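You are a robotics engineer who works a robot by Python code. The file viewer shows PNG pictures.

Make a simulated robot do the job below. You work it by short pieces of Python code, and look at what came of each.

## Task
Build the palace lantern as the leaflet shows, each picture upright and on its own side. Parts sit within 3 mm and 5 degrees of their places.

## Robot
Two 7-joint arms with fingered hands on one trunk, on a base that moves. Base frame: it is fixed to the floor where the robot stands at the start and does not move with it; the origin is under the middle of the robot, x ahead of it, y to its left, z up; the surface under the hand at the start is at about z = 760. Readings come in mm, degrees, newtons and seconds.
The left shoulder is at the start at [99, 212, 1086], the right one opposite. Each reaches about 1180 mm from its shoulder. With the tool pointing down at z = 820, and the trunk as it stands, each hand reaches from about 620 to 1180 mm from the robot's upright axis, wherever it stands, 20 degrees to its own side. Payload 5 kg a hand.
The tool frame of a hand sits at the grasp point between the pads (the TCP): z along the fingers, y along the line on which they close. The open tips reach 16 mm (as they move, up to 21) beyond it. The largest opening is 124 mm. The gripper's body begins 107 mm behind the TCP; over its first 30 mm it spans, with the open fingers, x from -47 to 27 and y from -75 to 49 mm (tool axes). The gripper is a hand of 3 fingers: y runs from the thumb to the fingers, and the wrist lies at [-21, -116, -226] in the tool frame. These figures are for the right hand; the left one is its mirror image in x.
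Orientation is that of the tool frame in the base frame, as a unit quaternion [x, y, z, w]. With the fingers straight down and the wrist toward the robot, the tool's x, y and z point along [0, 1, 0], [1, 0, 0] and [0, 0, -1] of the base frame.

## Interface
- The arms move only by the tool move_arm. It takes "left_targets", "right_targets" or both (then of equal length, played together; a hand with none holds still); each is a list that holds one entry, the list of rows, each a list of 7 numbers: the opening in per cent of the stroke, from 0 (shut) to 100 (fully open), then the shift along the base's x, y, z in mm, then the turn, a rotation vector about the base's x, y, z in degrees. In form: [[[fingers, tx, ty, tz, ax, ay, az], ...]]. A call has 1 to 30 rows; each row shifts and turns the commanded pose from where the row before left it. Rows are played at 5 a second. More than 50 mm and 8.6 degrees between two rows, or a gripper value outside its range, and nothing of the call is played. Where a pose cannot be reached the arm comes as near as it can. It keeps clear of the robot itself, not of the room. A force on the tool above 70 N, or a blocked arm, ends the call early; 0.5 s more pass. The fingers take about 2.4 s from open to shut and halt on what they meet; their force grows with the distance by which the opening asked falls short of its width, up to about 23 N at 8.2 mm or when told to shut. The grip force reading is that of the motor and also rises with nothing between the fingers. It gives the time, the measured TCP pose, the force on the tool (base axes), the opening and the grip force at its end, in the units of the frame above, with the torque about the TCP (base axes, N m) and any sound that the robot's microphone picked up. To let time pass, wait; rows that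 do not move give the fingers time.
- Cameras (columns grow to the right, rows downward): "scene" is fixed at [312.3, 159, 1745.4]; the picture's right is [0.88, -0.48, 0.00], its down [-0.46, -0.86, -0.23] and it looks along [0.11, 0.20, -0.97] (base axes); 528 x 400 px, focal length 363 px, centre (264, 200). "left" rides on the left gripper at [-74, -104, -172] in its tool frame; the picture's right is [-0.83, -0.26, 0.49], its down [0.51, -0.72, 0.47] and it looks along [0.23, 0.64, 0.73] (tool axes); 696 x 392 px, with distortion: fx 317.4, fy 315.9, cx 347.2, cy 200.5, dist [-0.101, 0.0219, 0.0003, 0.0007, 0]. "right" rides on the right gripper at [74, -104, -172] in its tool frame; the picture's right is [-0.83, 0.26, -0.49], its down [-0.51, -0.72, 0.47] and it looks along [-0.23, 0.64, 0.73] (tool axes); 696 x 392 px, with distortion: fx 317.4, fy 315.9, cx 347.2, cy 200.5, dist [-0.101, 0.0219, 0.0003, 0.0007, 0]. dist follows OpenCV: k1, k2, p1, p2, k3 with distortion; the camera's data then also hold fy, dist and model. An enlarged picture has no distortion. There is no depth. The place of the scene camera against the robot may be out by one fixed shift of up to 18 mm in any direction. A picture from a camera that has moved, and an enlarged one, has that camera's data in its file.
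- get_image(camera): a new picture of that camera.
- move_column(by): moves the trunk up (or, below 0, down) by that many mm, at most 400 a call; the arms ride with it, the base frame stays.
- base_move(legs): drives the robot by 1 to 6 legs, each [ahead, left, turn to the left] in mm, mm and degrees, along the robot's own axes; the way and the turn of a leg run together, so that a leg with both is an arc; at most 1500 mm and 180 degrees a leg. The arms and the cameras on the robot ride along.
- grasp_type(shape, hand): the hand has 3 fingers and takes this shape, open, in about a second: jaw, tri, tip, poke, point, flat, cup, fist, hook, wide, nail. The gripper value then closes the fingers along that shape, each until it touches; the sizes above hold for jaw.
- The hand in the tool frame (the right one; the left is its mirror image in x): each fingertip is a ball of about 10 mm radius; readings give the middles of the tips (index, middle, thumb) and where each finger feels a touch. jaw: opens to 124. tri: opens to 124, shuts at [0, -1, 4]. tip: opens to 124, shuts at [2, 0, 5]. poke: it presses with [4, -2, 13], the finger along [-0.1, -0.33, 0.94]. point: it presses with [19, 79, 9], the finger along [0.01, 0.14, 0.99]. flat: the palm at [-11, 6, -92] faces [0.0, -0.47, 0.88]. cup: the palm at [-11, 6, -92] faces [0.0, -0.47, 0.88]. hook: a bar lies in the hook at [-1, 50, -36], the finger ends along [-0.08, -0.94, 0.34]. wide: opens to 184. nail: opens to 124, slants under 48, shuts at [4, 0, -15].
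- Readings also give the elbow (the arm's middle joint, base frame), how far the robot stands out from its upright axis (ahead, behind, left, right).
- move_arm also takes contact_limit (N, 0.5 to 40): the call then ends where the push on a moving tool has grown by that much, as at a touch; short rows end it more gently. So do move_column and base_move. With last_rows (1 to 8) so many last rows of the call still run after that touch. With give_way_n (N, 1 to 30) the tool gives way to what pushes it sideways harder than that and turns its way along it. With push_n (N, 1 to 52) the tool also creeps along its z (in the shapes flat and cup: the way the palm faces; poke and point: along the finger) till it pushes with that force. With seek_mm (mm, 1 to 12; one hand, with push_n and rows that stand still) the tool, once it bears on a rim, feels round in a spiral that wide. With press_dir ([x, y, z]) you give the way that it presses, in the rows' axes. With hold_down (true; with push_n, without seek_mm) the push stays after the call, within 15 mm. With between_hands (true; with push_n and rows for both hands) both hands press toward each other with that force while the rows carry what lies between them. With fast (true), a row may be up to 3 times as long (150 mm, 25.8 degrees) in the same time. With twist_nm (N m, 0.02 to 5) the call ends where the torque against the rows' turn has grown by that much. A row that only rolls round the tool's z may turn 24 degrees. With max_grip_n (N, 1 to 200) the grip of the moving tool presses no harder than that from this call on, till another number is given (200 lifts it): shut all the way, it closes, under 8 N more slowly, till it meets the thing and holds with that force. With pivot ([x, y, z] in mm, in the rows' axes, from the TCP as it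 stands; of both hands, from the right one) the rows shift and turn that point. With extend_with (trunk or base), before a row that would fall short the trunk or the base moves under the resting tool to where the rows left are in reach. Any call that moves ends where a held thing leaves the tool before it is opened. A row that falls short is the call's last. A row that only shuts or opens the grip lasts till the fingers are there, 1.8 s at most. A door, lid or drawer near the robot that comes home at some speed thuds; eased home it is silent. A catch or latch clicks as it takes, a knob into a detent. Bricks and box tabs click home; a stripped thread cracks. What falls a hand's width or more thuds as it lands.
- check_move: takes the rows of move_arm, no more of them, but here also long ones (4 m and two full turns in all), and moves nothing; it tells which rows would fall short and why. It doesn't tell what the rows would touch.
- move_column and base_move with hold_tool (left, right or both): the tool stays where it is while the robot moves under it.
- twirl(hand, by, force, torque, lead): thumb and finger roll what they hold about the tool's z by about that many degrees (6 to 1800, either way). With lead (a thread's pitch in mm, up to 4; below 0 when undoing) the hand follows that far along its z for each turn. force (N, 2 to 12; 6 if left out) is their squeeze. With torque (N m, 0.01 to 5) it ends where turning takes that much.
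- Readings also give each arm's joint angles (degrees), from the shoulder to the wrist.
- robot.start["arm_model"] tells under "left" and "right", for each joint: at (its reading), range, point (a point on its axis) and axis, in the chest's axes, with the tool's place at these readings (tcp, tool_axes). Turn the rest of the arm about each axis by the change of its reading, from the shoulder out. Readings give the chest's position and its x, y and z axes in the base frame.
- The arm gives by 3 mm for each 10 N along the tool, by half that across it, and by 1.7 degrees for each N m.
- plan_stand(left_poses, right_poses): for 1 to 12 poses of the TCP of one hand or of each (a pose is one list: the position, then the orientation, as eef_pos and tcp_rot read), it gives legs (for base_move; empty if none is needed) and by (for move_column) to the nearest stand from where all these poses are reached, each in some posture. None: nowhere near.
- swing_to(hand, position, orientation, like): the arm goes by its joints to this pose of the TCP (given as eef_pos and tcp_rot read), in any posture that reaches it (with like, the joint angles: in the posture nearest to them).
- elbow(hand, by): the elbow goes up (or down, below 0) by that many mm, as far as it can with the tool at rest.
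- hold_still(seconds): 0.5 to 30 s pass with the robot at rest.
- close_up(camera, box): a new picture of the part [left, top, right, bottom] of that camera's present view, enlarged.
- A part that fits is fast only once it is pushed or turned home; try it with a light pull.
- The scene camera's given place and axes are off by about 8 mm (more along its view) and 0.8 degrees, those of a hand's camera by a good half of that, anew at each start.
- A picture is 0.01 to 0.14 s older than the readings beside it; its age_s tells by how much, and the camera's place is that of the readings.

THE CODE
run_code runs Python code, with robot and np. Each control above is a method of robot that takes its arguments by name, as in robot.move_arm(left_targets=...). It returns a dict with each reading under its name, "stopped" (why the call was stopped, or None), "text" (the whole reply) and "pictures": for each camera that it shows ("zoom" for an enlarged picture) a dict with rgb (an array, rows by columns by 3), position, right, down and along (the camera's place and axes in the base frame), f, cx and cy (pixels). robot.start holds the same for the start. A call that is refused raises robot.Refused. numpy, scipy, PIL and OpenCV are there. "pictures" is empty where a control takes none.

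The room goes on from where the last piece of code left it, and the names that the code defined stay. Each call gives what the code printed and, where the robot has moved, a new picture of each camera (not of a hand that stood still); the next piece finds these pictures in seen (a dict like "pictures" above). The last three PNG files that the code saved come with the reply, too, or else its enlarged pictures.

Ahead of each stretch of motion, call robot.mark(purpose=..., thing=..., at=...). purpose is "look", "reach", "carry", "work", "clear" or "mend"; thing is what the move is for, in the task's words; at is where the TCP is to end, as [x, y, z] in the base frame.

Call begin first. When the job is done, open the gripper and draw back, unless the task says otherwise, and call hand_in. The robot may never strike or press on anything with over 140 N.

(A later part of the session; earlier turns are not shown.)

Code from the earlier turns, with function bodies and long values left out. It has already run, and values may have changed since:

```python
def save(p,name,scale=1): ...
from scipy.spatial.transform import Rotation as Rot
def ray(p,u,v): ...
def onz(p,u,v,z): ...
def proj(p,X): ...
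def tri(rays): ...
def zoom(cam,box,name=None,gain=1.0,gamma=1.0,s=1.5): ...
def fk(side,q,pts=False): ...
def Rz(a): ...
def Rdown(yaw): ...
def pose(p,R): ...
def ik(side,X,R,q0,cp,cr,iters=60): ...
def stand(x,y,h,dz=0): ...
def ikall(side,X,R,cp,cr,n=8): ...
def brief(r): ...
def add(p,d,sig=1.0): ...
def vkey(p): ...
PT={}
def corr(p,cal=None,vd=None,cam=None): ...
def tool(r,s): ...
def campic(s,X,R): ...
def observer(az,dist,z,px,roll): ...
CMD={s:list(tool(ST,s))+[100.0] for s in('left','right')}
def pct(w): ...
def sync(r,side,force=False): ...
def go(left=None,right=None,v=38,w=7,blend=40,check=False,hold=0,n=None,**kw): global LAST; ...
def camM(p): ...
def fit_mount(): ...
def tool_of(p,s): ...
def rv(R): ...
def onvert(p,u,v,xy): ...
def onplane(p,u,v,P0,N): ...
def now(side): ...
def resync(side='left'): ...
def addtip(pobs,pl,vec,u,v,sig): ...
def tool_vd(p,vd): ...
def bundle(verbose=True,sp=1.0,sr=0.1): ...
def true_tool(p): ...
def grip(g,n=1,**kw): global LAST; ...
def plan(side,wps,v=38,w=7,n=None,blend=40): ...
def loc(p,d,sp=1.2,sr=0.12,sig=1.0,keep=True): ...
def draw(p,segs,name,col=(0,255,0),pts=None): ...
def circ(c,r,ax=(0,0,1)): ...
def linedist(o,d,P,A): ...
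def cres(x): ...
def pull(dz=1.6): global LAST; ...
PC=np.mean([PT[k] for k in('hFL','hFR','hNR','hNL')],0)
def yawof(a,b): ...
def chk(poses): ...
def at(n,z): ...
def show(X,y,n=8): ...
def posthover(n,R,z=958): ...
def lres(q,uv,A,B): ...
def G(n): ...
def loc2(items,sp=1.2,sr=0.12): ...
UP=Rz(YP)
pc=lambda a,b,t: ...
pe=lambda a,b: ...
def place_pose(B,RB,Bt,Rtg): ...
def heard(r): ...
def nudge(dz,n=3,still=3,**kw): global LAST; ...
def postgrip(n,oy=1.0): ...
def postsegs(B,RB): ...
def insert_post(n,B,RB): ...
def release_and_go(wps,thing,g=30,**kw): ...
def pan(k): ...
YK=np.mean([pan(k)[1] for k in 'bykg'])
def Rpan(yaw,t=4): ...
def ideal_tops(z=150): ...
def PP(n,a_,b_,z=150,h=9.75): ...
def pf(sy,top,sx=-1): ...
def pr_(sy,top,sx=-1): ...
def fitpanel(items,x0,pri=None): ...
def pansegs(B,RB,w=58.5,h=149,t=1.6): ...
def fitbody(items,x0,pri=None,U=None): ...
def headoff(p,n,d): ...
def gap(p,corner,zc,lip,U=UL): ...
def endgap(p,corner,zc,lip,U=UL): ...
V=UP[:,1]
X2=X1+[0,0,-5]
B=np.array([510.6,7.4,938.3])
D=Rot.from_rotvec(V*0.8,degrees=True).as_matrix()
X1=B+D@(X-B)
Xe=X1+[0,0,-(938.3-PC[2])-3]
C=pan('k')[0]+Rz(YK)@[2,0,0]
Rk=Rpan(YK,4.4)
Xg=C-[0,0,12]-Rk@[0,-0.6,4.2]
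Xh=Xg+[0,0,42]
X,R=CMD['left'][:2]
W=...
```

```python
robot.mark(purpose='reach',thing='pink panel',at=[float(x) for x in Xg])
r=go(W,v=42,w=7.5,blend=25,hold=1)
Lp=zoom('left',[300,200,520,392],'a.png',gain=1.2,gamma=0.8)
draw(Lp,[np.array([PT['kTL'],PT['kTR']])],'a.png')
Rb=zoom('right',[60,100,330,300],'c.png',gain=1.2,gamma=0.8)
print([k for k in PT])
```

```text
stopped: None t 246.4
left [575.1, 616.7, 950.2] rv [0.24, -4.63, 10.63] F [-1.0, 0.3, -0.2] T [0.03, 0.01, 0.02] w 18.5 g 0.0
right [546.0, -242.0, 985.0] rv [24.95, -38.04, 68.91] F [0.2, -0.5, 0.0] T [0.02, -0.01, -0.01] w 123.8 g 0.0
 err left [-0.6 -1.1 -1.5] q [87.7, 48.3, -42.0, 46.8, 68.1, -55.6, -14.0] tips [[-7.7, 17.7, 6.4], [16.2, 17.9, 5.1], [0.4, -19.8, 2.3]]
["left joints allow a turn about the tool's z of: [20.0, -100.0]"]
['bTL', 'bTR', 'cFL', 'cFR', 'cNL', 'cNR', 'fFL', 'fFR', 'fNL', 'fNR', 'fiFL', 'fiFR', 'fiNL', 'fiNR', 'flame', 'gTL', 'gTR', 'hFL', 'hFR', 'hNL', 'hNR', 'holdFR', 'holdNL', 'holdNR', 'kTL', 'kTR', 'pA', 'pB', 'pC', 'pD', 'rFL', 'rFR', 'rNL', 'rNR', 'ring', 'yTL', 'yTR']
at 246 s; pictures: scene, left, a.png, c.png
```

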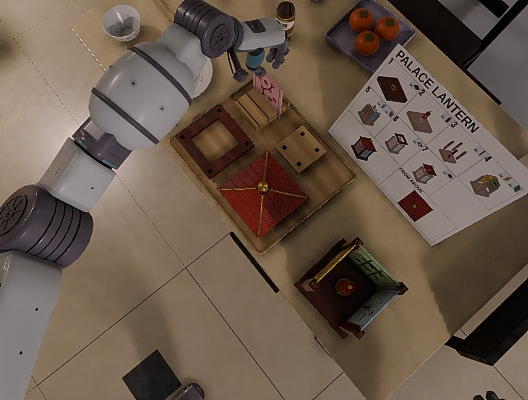

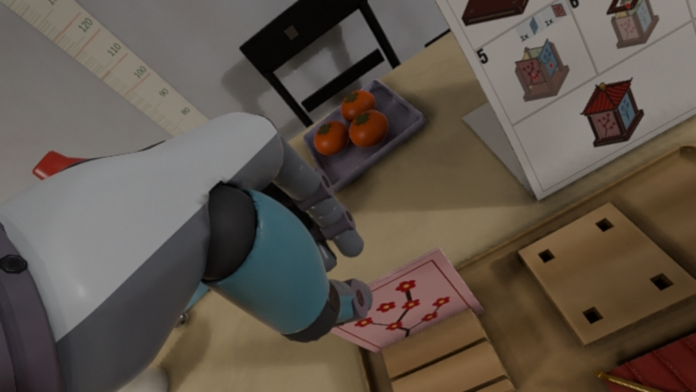

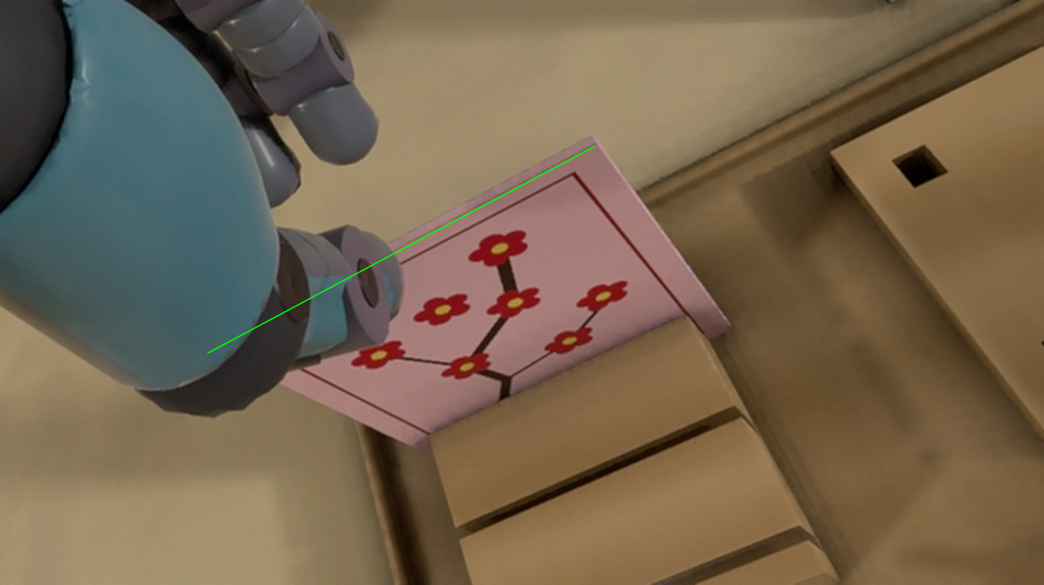

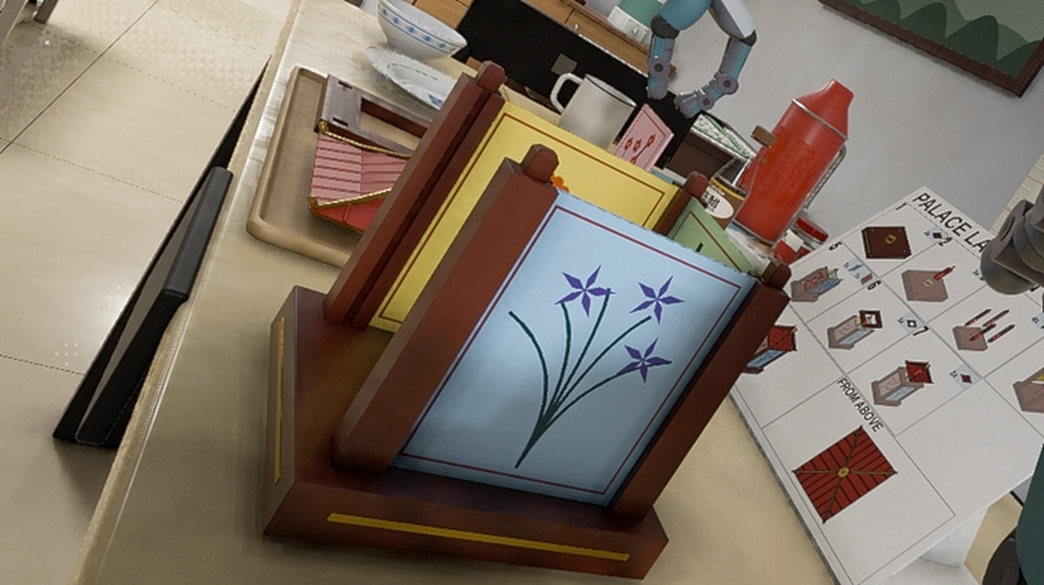

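```python
a_=onz(corr(Lp),594,139,917.4); b_=onz(corr(Lp),396,245,917.4)
UK=Rz(YK)
print(a_,b_,yawof(a_,b_)-90)
Xt,Rt=true_tool(Lp); print('tool',Xt)
print('edge rel to tool (u,v):',(UK.T@(a_-Xt)).round(1),(UK.T@(b_-Xt)).round(1))
Rc=zoom('right',[215,105,265,150],'c.png',gain=1.3,gamma=0.8)
La=zoom('left',[400,230,500,330],'a.png',gain=1.3,gamma=0.8)
```

```text
[586.4 559.4 917.4] [575.6 615.3 917.4] 10.919648734766312
tool [576.3 617.5 949.8]
edge rel to tool (u,v): [ -1.1 -59.  -32.4] [ -1.1  -2.  -32.4]
at 246 s; pictures: c.png, a.png
```

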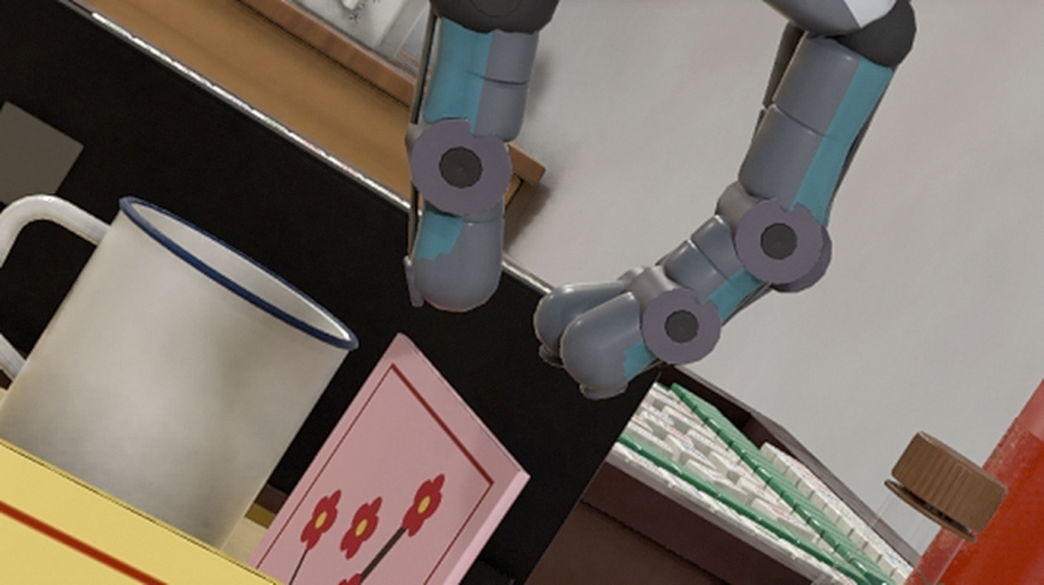

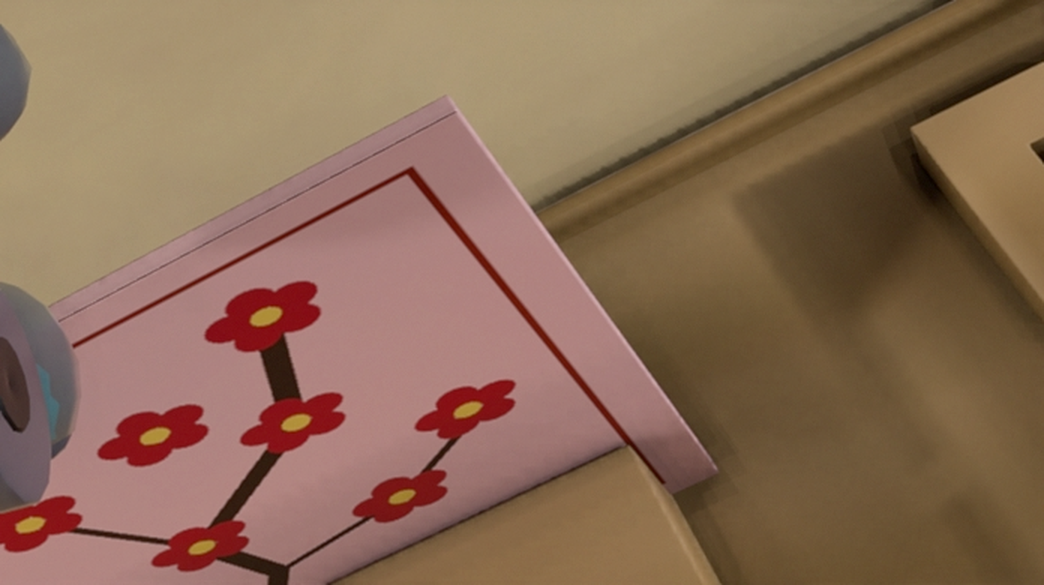

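```python
r=go([(Xg+UK@[-0.3,0,1],Rk,pct(18))],v=10,contact_limit=4)
if not r['stopped']:
    r=grip(0,n=3,max_grip_n=13)
La=zoom('left',[300,200,520,392],'a.png',gain=1.2,gamma=0.8)
```

```text
stopped: None t 248.6
left [575.9, 617.7, 910.3] rv [0.24, -4.63, 10.63] F [-0.6, 0.1, 0.1] T [-0.02, 0.03, 0.01] w 18.5 g 0.0
right [546.1, -241.9, 984.9] rv [24.95, -38.04, 68.91] F [-0.4, -0.3, -0.3] T [0.01, 0.0, 0.02] w 123.8 g 0.0
 err left [ 0.5 -0.1 -0.4] q [85.4, 46.9, -41.2, 44.5, 68.5, -52.7, -16.1] tips [[-7.7, 17.7, 6.4], [16.2, 17.9, 5.1], [0.4, -19.8, 2.3]]
["left joints allow a turn about the tool's z of: [20.0, -100.0]"]
stopped: None t 250.1
left [575.8, 617.9, 909.8] rv [0.24, -4.63, 10.63] F [0.7, -0.5, 1.1] T [0.02, 0.02, 0.0] w 0.3 g 12.9
right [546.0, -241.9, 984.9] rv [24.95, -38.04, 68.91] F [-0.4, -0.3, 0.1] T [-0.05, 0.04, 0.05] w 123.8 g 0.0
['left_fingertips: [[-8.9, 7.0, 4.9], [15.8, 7.9, 4.3], [-0.3, -11.1, 3.7]]', 'left_touch: [[-9.0, -0.2, 4.2], [16.1, -0.2, 2.8], [-0.7, -3.2, 4.5]]', 'right_fingertips: [[8.5, 71.4, 4.3], [-15.8, 72.4, 5.2], [-0.2, -71.9, 1.8]]']
at 250 s; pictures: scene, left, a.png
```

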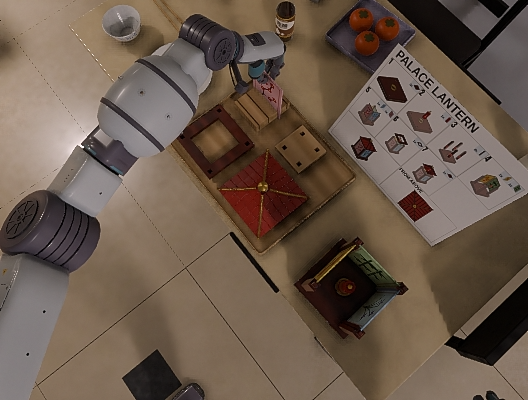

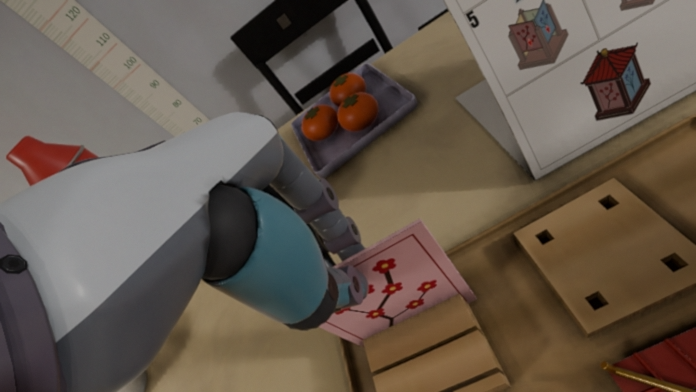

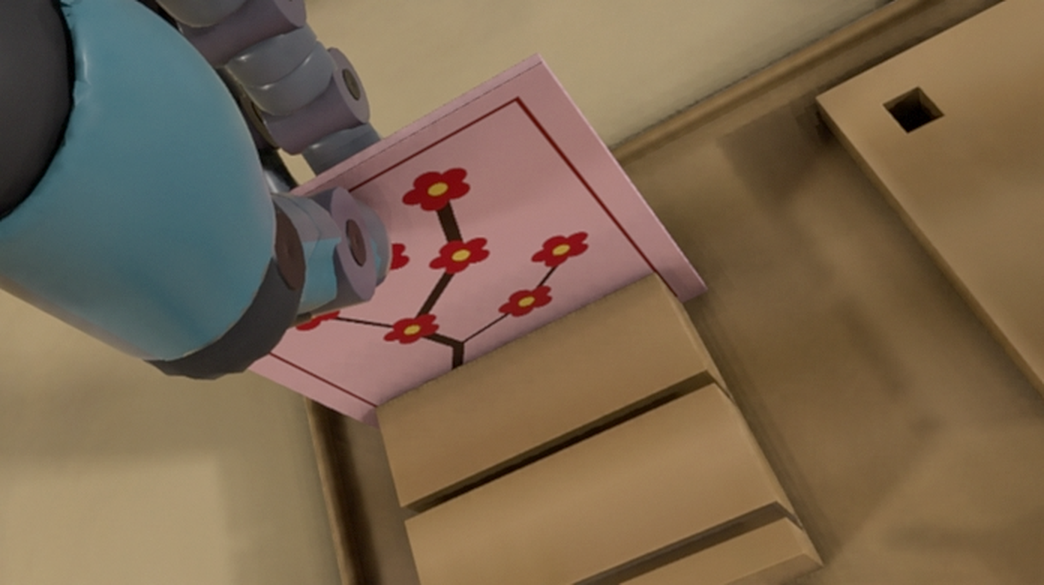

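```python
X,R=CMD['left'][:2]
Mf=(at('hNL',0)+at('hNR',0))/2
Bp=np.array([C[0],C[1],917.4-149]); RBp=UK
Xp,Rp=place_pose(Bp,RBp,Mf+[0,0,962],UP)
print(Xp,rv(Rp))
W=[(X+[0,0,20],R,0,10),(X+[0,0,80],R,0,22),(np.array([535,450,1095.]),Rz(1)@R,0),(Xp+[14,90,22],Rp,0),(Xp+[0,0,14],Rp,0,25),(Xp,Rp,0,8)]
robot.mark(purpose='carry',thing='pink panel',at=[float(x) for x in Xp])
go(W,v=40,w=7,blend=25,check=True)
r=go(W,v=40,w=7,blend=25,hold=2)
La=zoom('left',[300,200,520,392],'a.png',gain=1.2,gamma=0.8)
Rb=zoom('right',[130,50,330,220],'c.png',gain=1.2,gamma=0.8)
```

```text
[ 431.8   54.9 1104.3] [0.54, -4.38, 13.99]
26 every row is in reach
left fingertips at the last pose, as now bent (base frame): [[441.0, 47.0, 1097.0], [435.0, 72.0, 1098.0], [421.0, 51.0, 1098.0]]
stopped: None t 256.1
left [431.1, 53.3, 1103.9] rv [0.49, -4.23, 14.14] F [0.0, 0.0, 0.4] T [0.01, 0.01, 0.0] w 0.1 g 13.5
right [546.1, -241.9, 985.0] rv [24.95, -38.04, 68.91] F [-0.7, -0.2, -0.4] T [-0.01, 0.01, 0.01] w 123.8 g 0.1
 err left [-0.7 -1.6 -0.4] q [90.1, 42.0, -53.2, 124.2, 43.9, -101.7, 63.9] tips [[-8.7, 5.8, 4.9], [14.7, 7.9, 4.5], [-0.3, -11.1, 3.7]]
['left_mean force: [-0.15, -0.07, -0.3]', 'left_touch: [[-7.4, -1.3, 4.0], [15.0, -0.2, 4.0], [0.0, -3.3, 3.9]]', "left joints allow a turn about the tool's z of: [240.0, -100.0]"]
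at 256 s; pictures: scene, left, a.png, c.png
```

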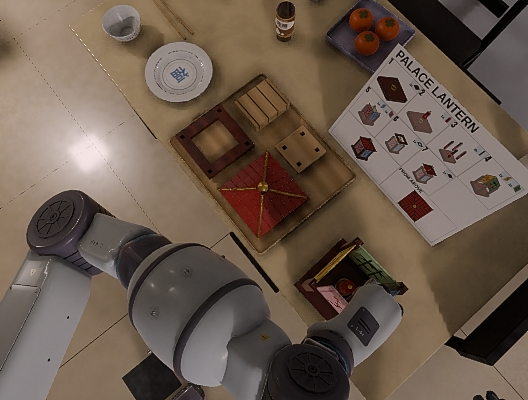

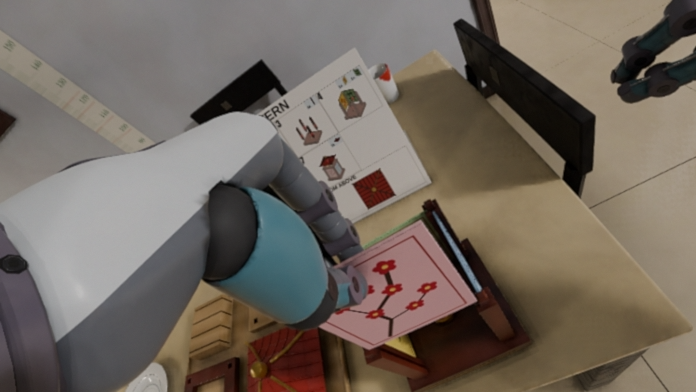

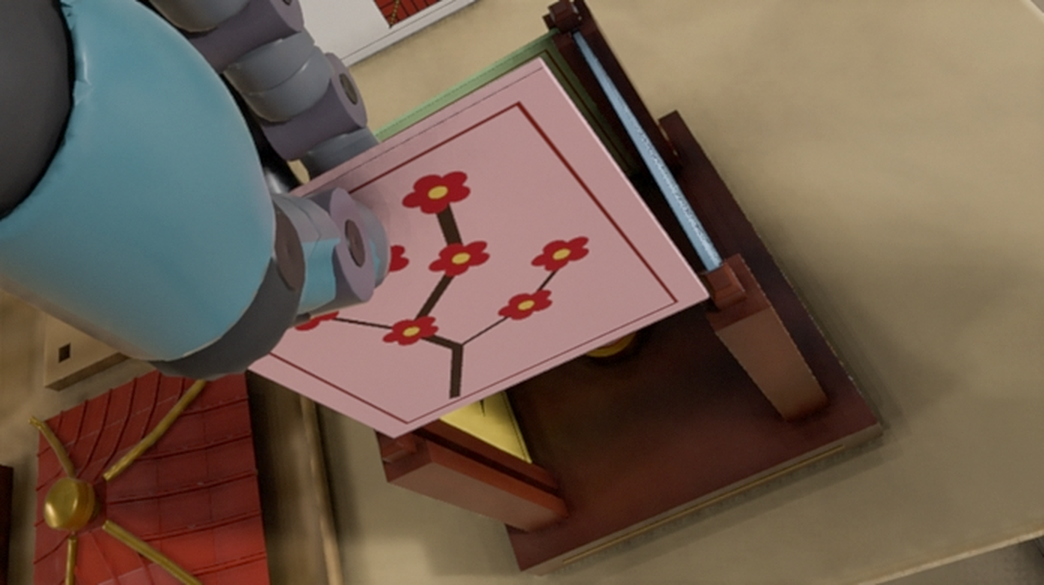

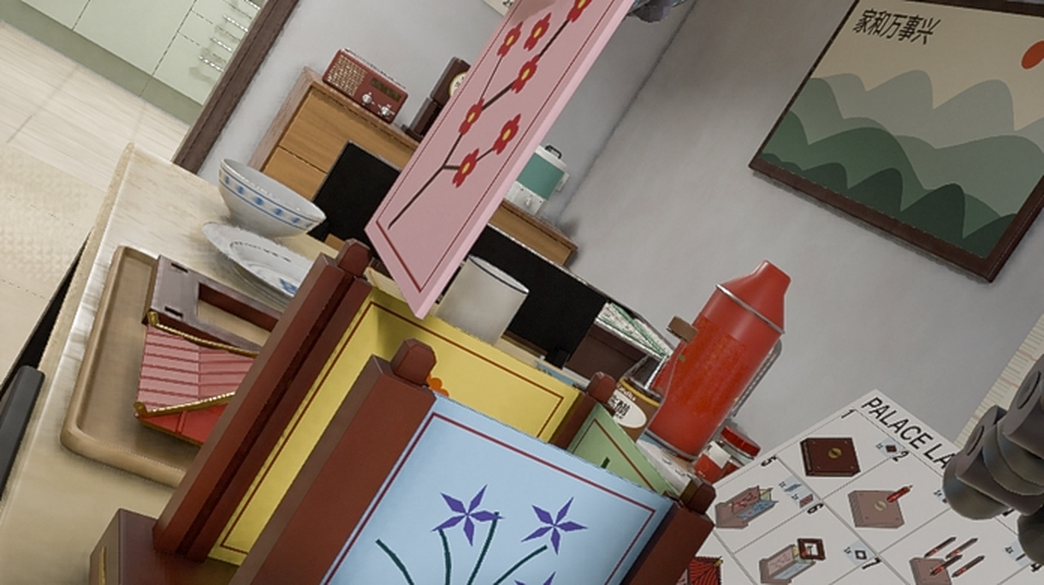

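```python
Lz1=zoom('left',[450,268,520,322],'a.png',gain=1.6,gamma=0.75)
Lz2=zoom('left',[350,328,410,376],'b.png',gain=1.6,gamma=0.75)
Rb=zoom('right',[140,108,220,175],'c.png',gain=1.3,gamma=0.8)
```

```text
at 256 s; pictures: a.png, b.png, c.png
```

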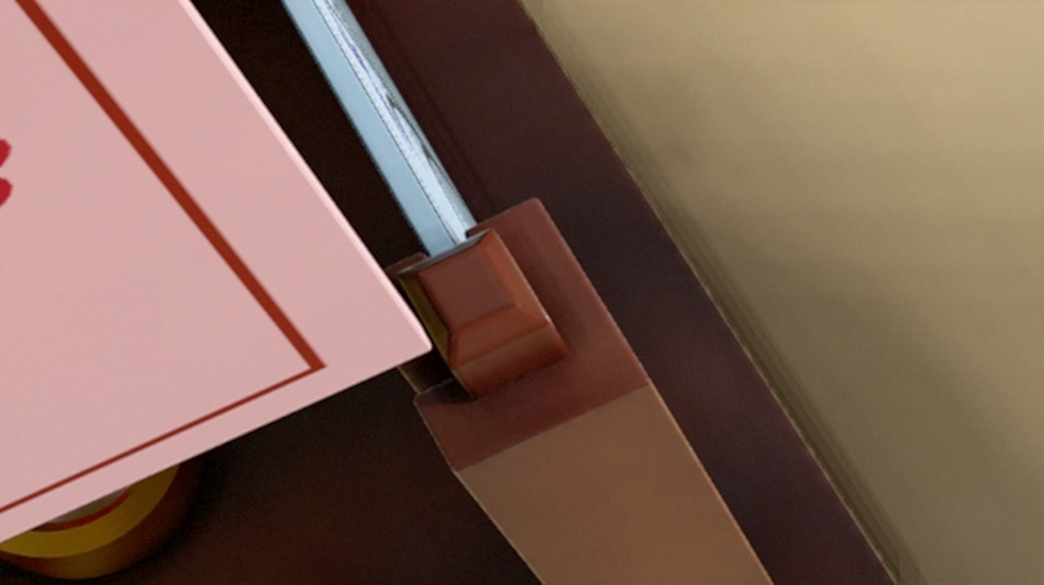

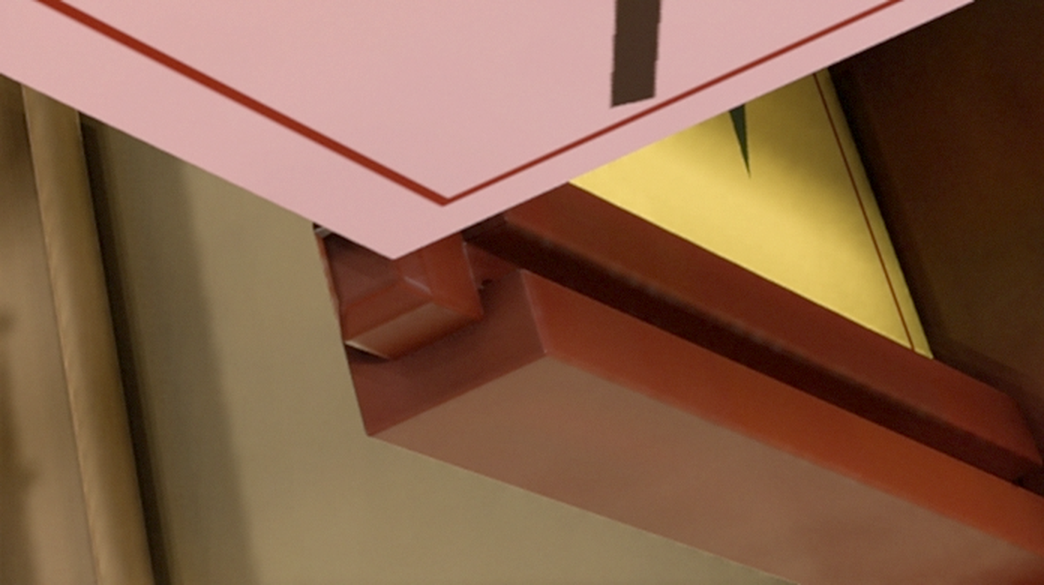

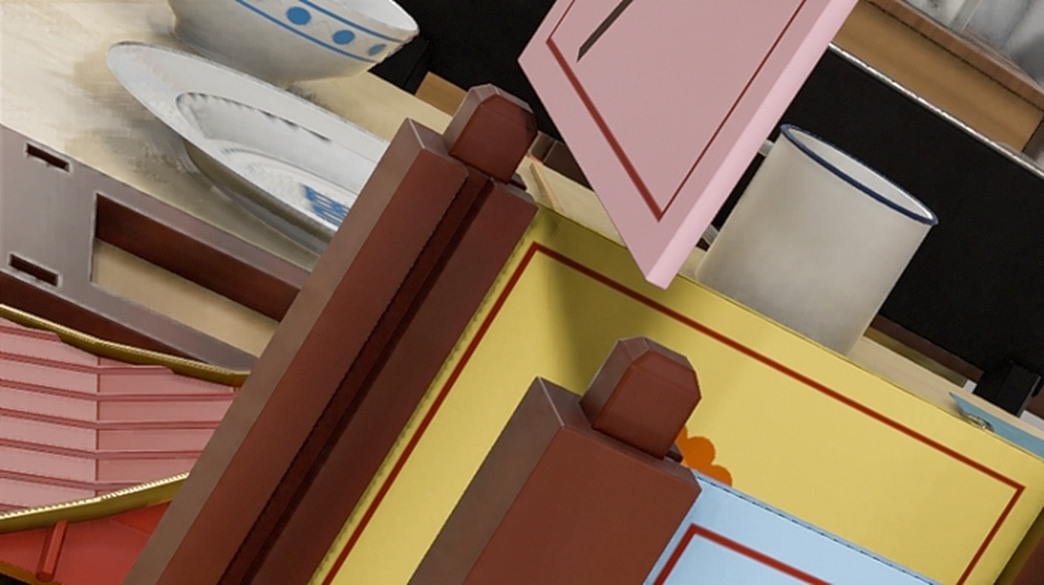

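```python
def rel(n,obs):
    """obs: list of (pic,[(postpoint,uv)],corner_uv)"""
    rays=[]
    for p,fe,c in obs:
        q=corr(p); off=np.mean([np.array(uv)-proj(q,P) for P,uv in fe],0)
        rays.append(ray(q,*(np.array(c)-off)))
    X,e=tri(rays); d=UP.T@(X-at('h'+n,942.6)); print(n,d.round(2),e); return X
fRn=[(PP('NR',-1,1),(538,377)),(PP('NR',-1,-1),(563,426)),(PP('NR',1,-1),(701,490))]
fRl=[(PP('NL',-1,1),(407,118)),(PP('NL',-1,-1),(423,148)),(PP('NL',1,-1),(539,207))]
fLn=[(PP('NR',-1,1),(457,472)),(PP('NR',-1,-1),(650,383)),(PP('NR',1,-1),(537,198))]
fLl=[(PP('NL',-1,-1),(546,355)),(PP('NL',-1,1),(367,434))]
loc2([(Rb,P,uv) for P,uv in fRn+fRl])
loc2([(Lz1,P,uv) for P,uv in fLn]+[(Lz2,P,uv) for P,uv in fLl])
cR=rel('NR',[(Lz1,fLn,(432,349)),(Rb,fRn,(645,277))])
cL=rel('NL',[(Lz2,fLl,(392,259)),(Rb,fRl,(518,62))])
print(np.linalg.norm(cR-cL))
La=zoom('left',[300,200,520,392],'a.png',gain=1.2,gamma=0.8)
Rw=zoom('right',[150,20,290,160],'c.png',gain=1.2,gamma=0.8)
```

```text
loc right [1.17, -0.55, -0.56, 0.06, 0.01, -0.1] res [-0.6, -0.5, -0.2, 1.2, 0.5, -0.3, 0.4, -1.4, 0.4, 0.7, -0.5, 0.3]
loc left [1.56, -1.34, 0.98, -0.03, -0.06, 0.08] res [0.1, -1.2, -0.1, -0.7, 0.3, 2.0, -0.2, -1.3, -0.0, 1.7]
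NR [-6.1  5.3 20.4] [0.1, 0.1]
NL [-3.6 -6.  20.2] [0.0, 0.0]
118.8032812283638
at 256 s; pictures: a.png, c.png
```

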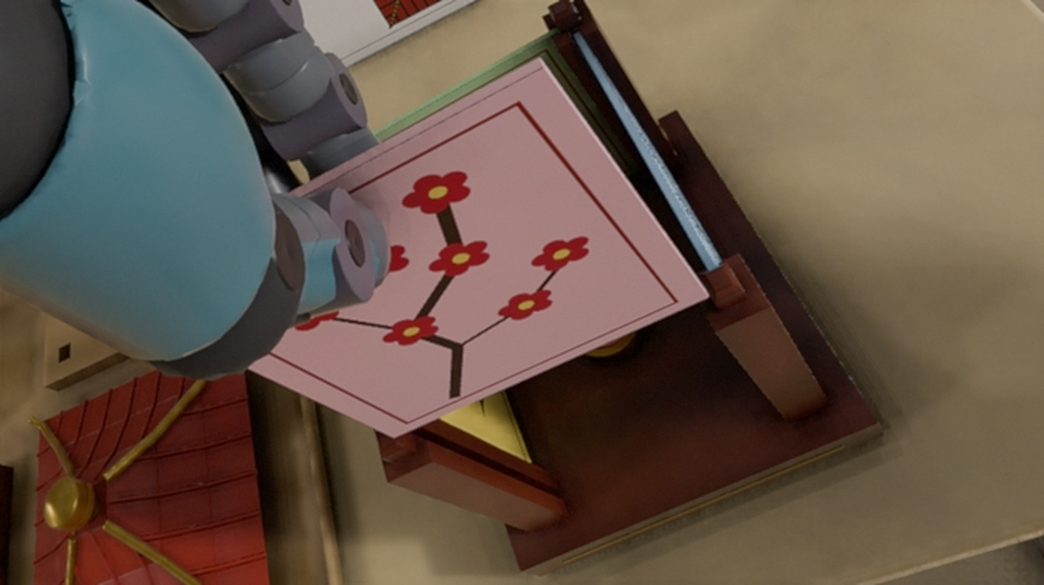

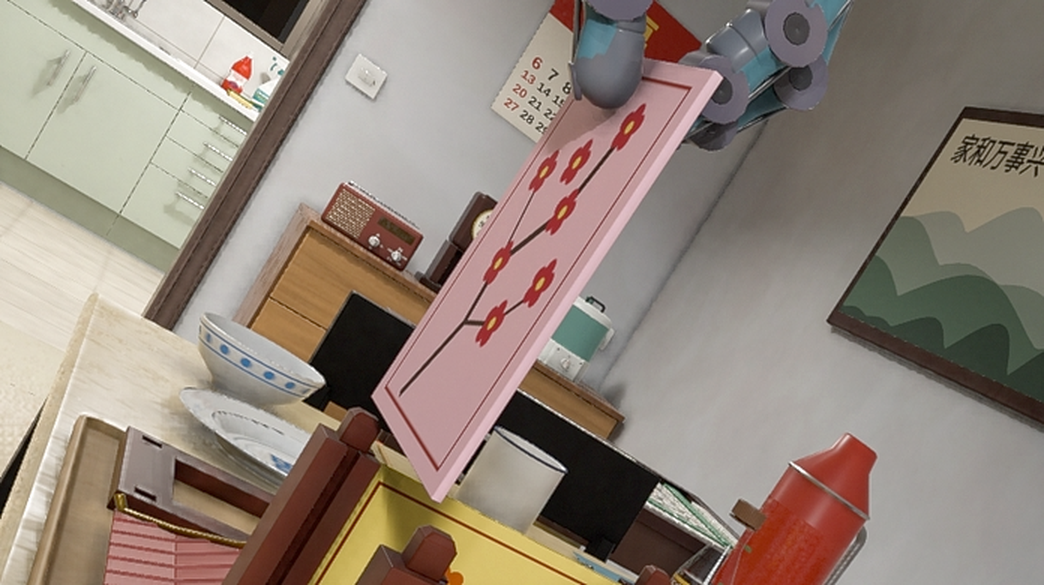

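```python
tR,e=tri([ray(corr(La),543,67),ray(corr(Rw),713,71)])
bR,e2=tri([ray(corr(La),709,298),ray(corr(Rw),432,497)])
print(UP.T@(tR-at('hNR',942.6)),e,UP.T@(bR-at('hNR',942.6)),e2, UP.T@(tR-cR))
ey=(cL-cR)/np.linalg.norm(cL-cR); ez=tR-cR; ez-=ey*(ez@ey); ez/=np.linalg.norm(ez); ex=np.cross(ey,ez)
RB=np.array([ex,ey,ez]).T; B=(cL+cR)/2+1.5*ex
print(Rot.from_matrix(UP.T@RB).as_rotvec(degrees=True).round(2),UP.T@(B-Mf))
```

```text
[ -2.4   5.1 168.7] [0.3, 0.3] [-6.1  5.4 20.4] [0.3, 0.3] [  3.7  -0.2 148.3]
[-0.1  1.4 -1.2] [ -3.3  -0.4 962.9]
at 256 s; pictures: none, as the robot has not moved
```

```python
X1,R1=place_pose(B,RB,Mf+[0,0,958.5],UP)
X2=X1+[0,0,-12]
robot.mark(purpose='carry',thing='pink panel',at=[float(x) for x in X2])
r=go([(X1,R1,0,2),(X2,R1,0,3)],v=3,w=0.7,blend=1,hold=2,contact_limit=2.5)
Lz1=zoom('left',[450,268,520,322],'a.png',gain=1.6,gamma=0.75)
Lz2=zoom('left',[350,328,410,376],'b.png',gain=1.6,gamma=0.75)
Rb=zoom('right',[140,108,220,175],'c.png',gain=1.3,gamma=0.8)
```

```text
stopped: None t 258.5
left [432.2, 53.8, 1085.7] rv [0.65, -5.69, 14.87] F [0.1, -0.1, 0.2] T [-0.03, -0.01, 0.04] w 0.1 g 13.1
right [546.1, -242.0, 984.9] rv [24.95, -38.04, 68.91] F [0.1, -0.2, -0.3] T [-0.01, 0.02, 0.0] w 123.8 g 0.0
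 err left [ 0.7 -1.3 -2.2] q [88.2, 42.5, -54.2, 125.3, 40.5, -100.5, 65.0] tips [[-8.7, 5.8, 4.9], [15.5, 6.8, 3.3], [-0.3, -11.1, 3.7]]
['left_mean force: [-0.2, 0.08, -0.51]', 'left_touch: [[-9.1, -1.1, 3.8], [15.0, -0.7, 4.1], [0.8, -2.6, 4.4]]', "left joints allow a turn about the tool's z of: [240.0, -90.0]"]
at 259 s; pictures: scene, left, a.png, b.png, c.png
```

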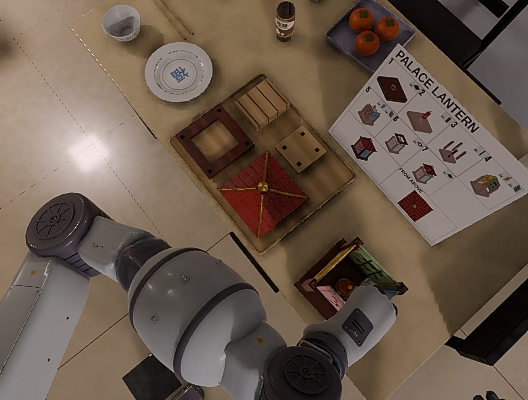

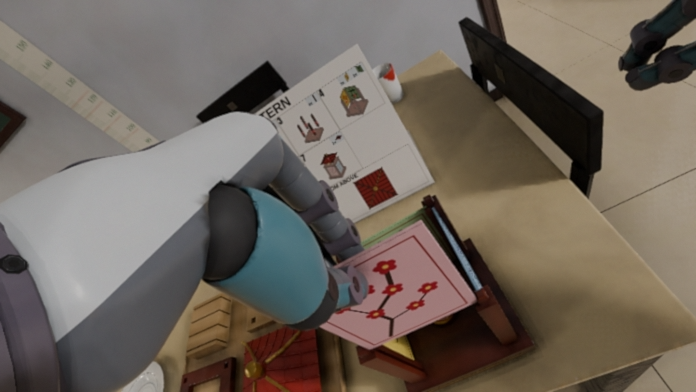

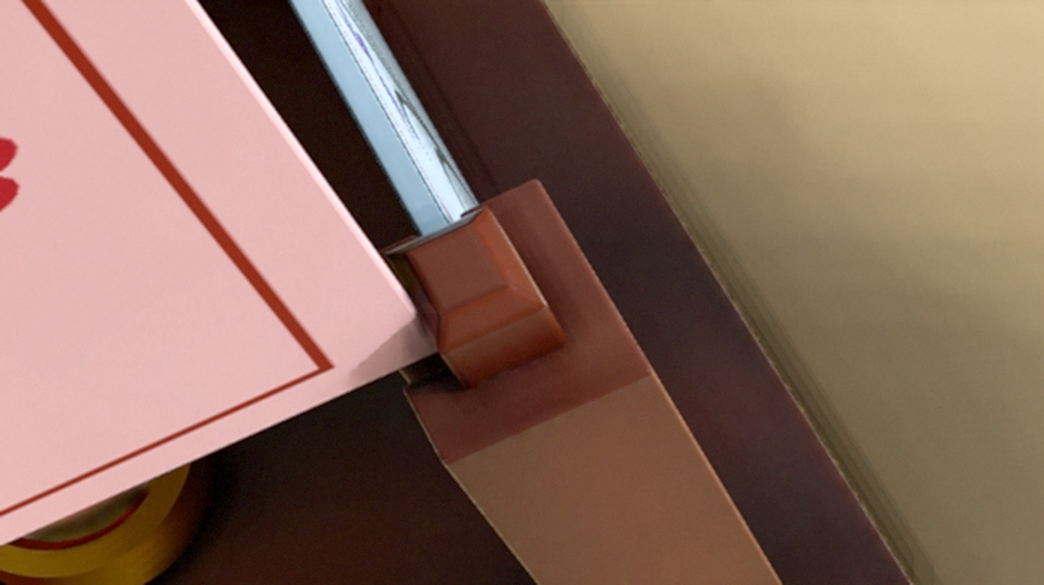

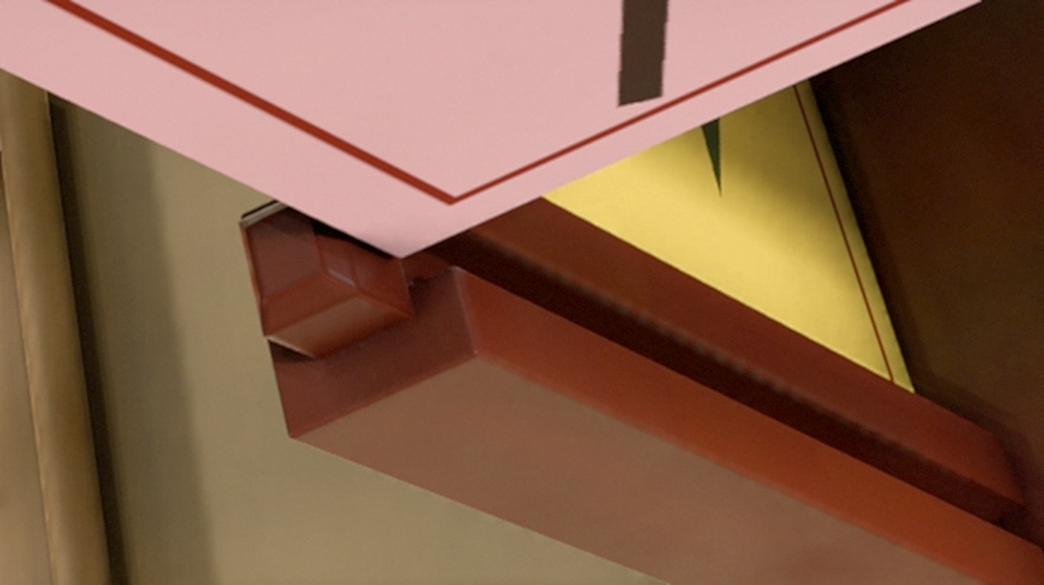

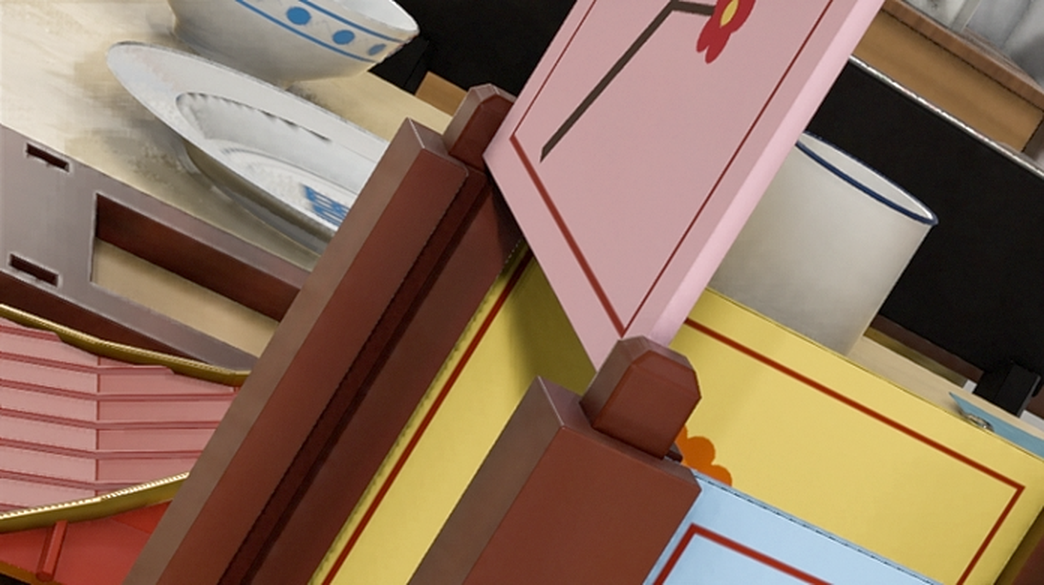

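```python
fLn=[(PP('NR',-1,1),(447,464)),(PP('NR',-1,-1),(651,373)),(PP('NR',1,-1),(538,180))]
fLl=[(PP('NL',-1,-1),(476,356)),(PP('NL',-1,1),(291,436))]
loc2([(Rb,P,uv) for P,uv in fRn+fRl])
loc2([(Lz1,P,uv) for P,uv in fLn]+[(Lz2,P,uv) for P,uv in fLl])
cR=rel('NR',[(Lz1,fLn,(439,351)),(Rb,fRn,(610,398))])
cL=rel('NL',[(Lz2,fLl,(401,258)),(Rb,fRl,(484,158))])
print(np.linalg.norm(cR-cL))
for n,pl,ul in [('NR',Lz1,(405,392)),('NL',Lz2,(455,267))]:
    print('lip',(UP.T@(onz(corr(pl),*ul,942.6)-at('h'+n,942.6))).round(2))
```

```text
loc right [1.17, -0.55, -0.56, 0.06, 0.01, -0.1] res [-0.6, -0.5, -0.2, 1.2, 0.5, -0.3, 0.4, -1.4, 0.4, 0.7, -0.5, 0.3]
loc left [1.45, -0.57, 0.66, 0.03, -0.05, 0.04] res [0.2, -0.8, 0.9, -0.6, -1.0, 1.9, 0.7, -1.5, -0.8, 1.3]
NR [-1.6  5.5  2.7] [0.1, 0.1]
NL [-0.5 -6.1  2.7] [0.1, 0.1]
118.54119067908427
lip [-2.6 10.   0. ]
lip [-2.2 -9.8  0. ]
at 259 s; pictures: none, as the robot has not moved
```

```python
X,R=CMD['left'][:2]
D=Rz(0.4); X1=cR+D@(X-cR)+UP@[0,0.25,0]
X2=X1+[0,0,-6]
robot.mark(purpose='work',thing='pink panel',at=[float(x) for x in X2])
r=go([(X1,D@R,0,0.4),(X2,D@R,0,1.3)],v=1,w=0.3,blend=0.3,hold=2,contact_limit=2.5)
Lz1=zoom('left',[450,268,520,322],'a.png',gain=1.6,gamma=0.75)
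Lz2=zoom('left',[350,328,410,376],'b.png',gain=1.6,gamma=0.75)
Rb=zoom('right',[140,108,220,175],'c.png',gain=1.3,gamma=0.8)
```

```text
stopped: None t 260.7
left [429.3, 53.9, 1078.9] rv [0.57, -5.77, 15.44] F [-0.3, 0.3, -0.1] T [0.02, 0.0, 0.01] w 0.2 g 12.9
right [546.1, -242.0, 984.9] rv [24.95, -38.04, 68.91] F [0.3, 0.6, 0.2] T [-0.01, 0.0, 0.02] w 123.8 g 0.1
 err left [-1.8 -1.4 -3. ] q [87.8, 42.5, -54.5, 125.5, 39.8, -100.6, 65.6] tips [[-8.7, 5.8, 4.9], [15.5, 6.8, 3.3], [-0.3, -11.1, 3.7]]
['left_mean force: [0.04, 0.15, -0.63]', 'left_touch: [[-7.7, -1.4, 3.4], [15.6, -0.3, 3.8], [-0.1, -2.5, 3.3]]', "left joints allow a turn about the tool's z of: [240.0, -90.0]"]
at 261 s; pictures: scene, left, a.png, b.png, c.png
```

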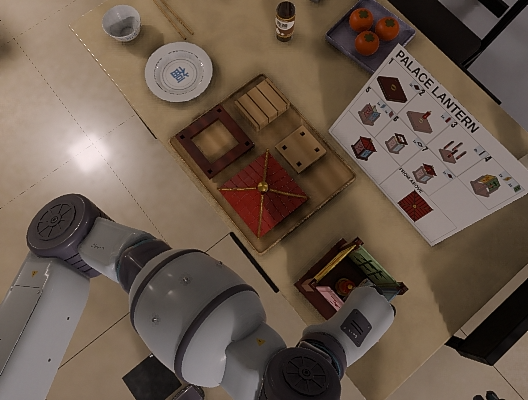

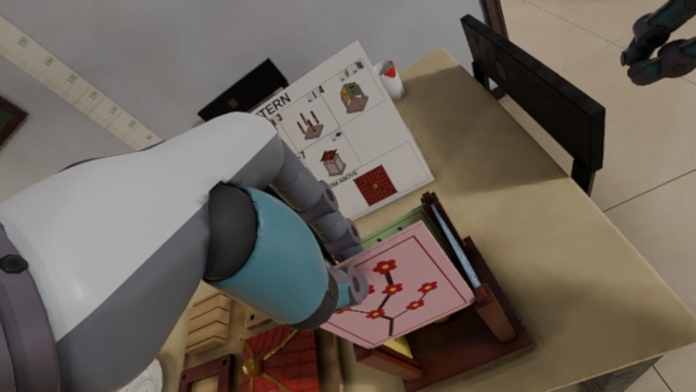

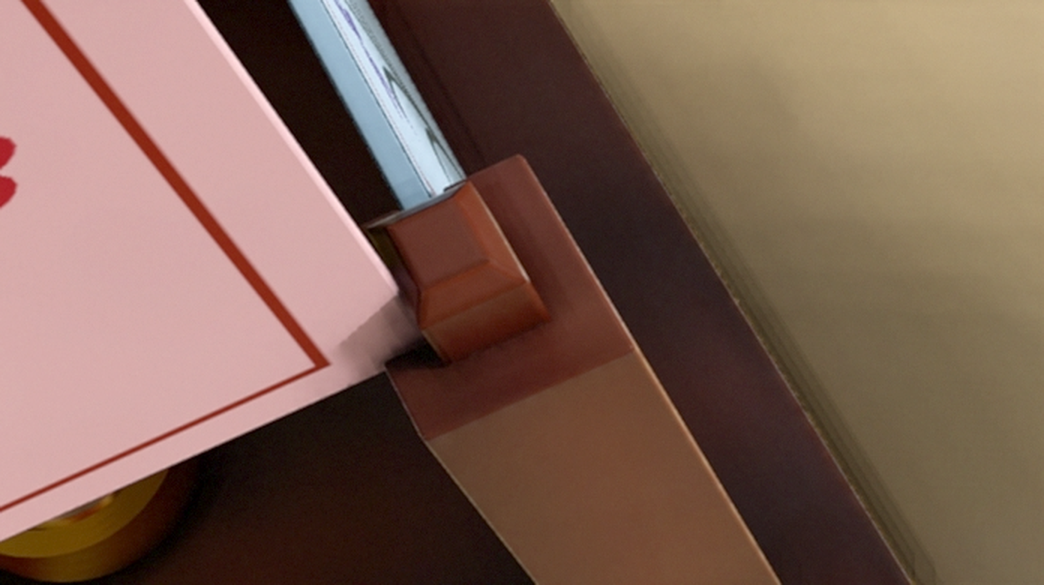

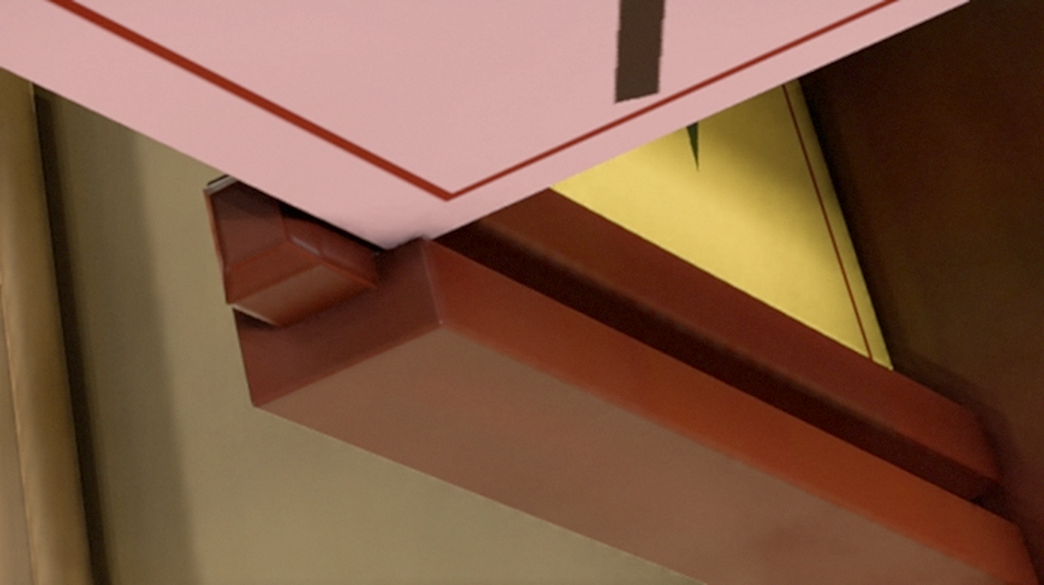

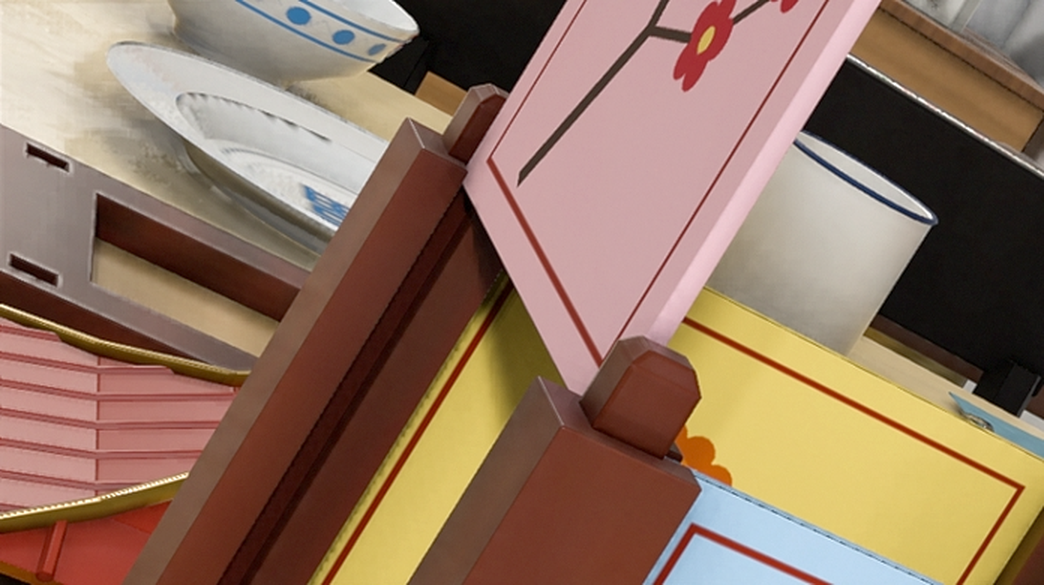

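```python
X,R=CMD['left'][:2]
Xe=X+UP@[0.6,0,0]+[0,0,-(939.3-PC[2])-3]
robot.mark(purpose='work',thing='pink panel',at=[float(x) for x in Xe])
r=go([(X+UP@[0.6,0,-15],R,0,5),(Xe+[0,0,12],R,0,9),(Xe,R,0,3)],v=8,w=1,blend=2,hold=2,contact_limit=7)
print(Xe)
Rb=zoom('right',[60,60,330,300],'c.png',gain=1.2,gamma=0.8)
La=zoom('left',[300,180,560,392],'a.png',gain=1.4,gamma=0.8)
```

```text
stopped: None t 268.0
left [429.9, 55.4, 930.9] rv [0.57, -5.93, 15.28] F [0.6, -0.4, 3.8] T [0.03, 0.0, -0.03] w 0.7 g 12.7
right [545.8, -242.1, 985.0] rv [24.95, -38.04, 68.91] F [-0.6, -0.1, 0.3] T [0.0, 0.01, 0.03] w 123.8 g 0.1
 err left [-1.7 -0.  -1.1] q [76.8, 44.6, -61.7, 123.3, 26.9, -88.8, 68.6] tips [[-8.4, 5.4, 4.9], [15.1, 7.9, 4.1], [-0.3, -11.1, 3.7]]
['left_mean force: [-0.06, -0.09, 4.43]', 'left_touch: [[-8.7, -0.5, 3.9], [15.4, -0.2, 4.6], [0.0, -2.8, 3.9]]', "left joints allow a turn about the tool's z of: [240.0, -90.0]"]
[431.6  55.4 932. ]
at 268 s; pictures: scene, left, c.png, a.png
```

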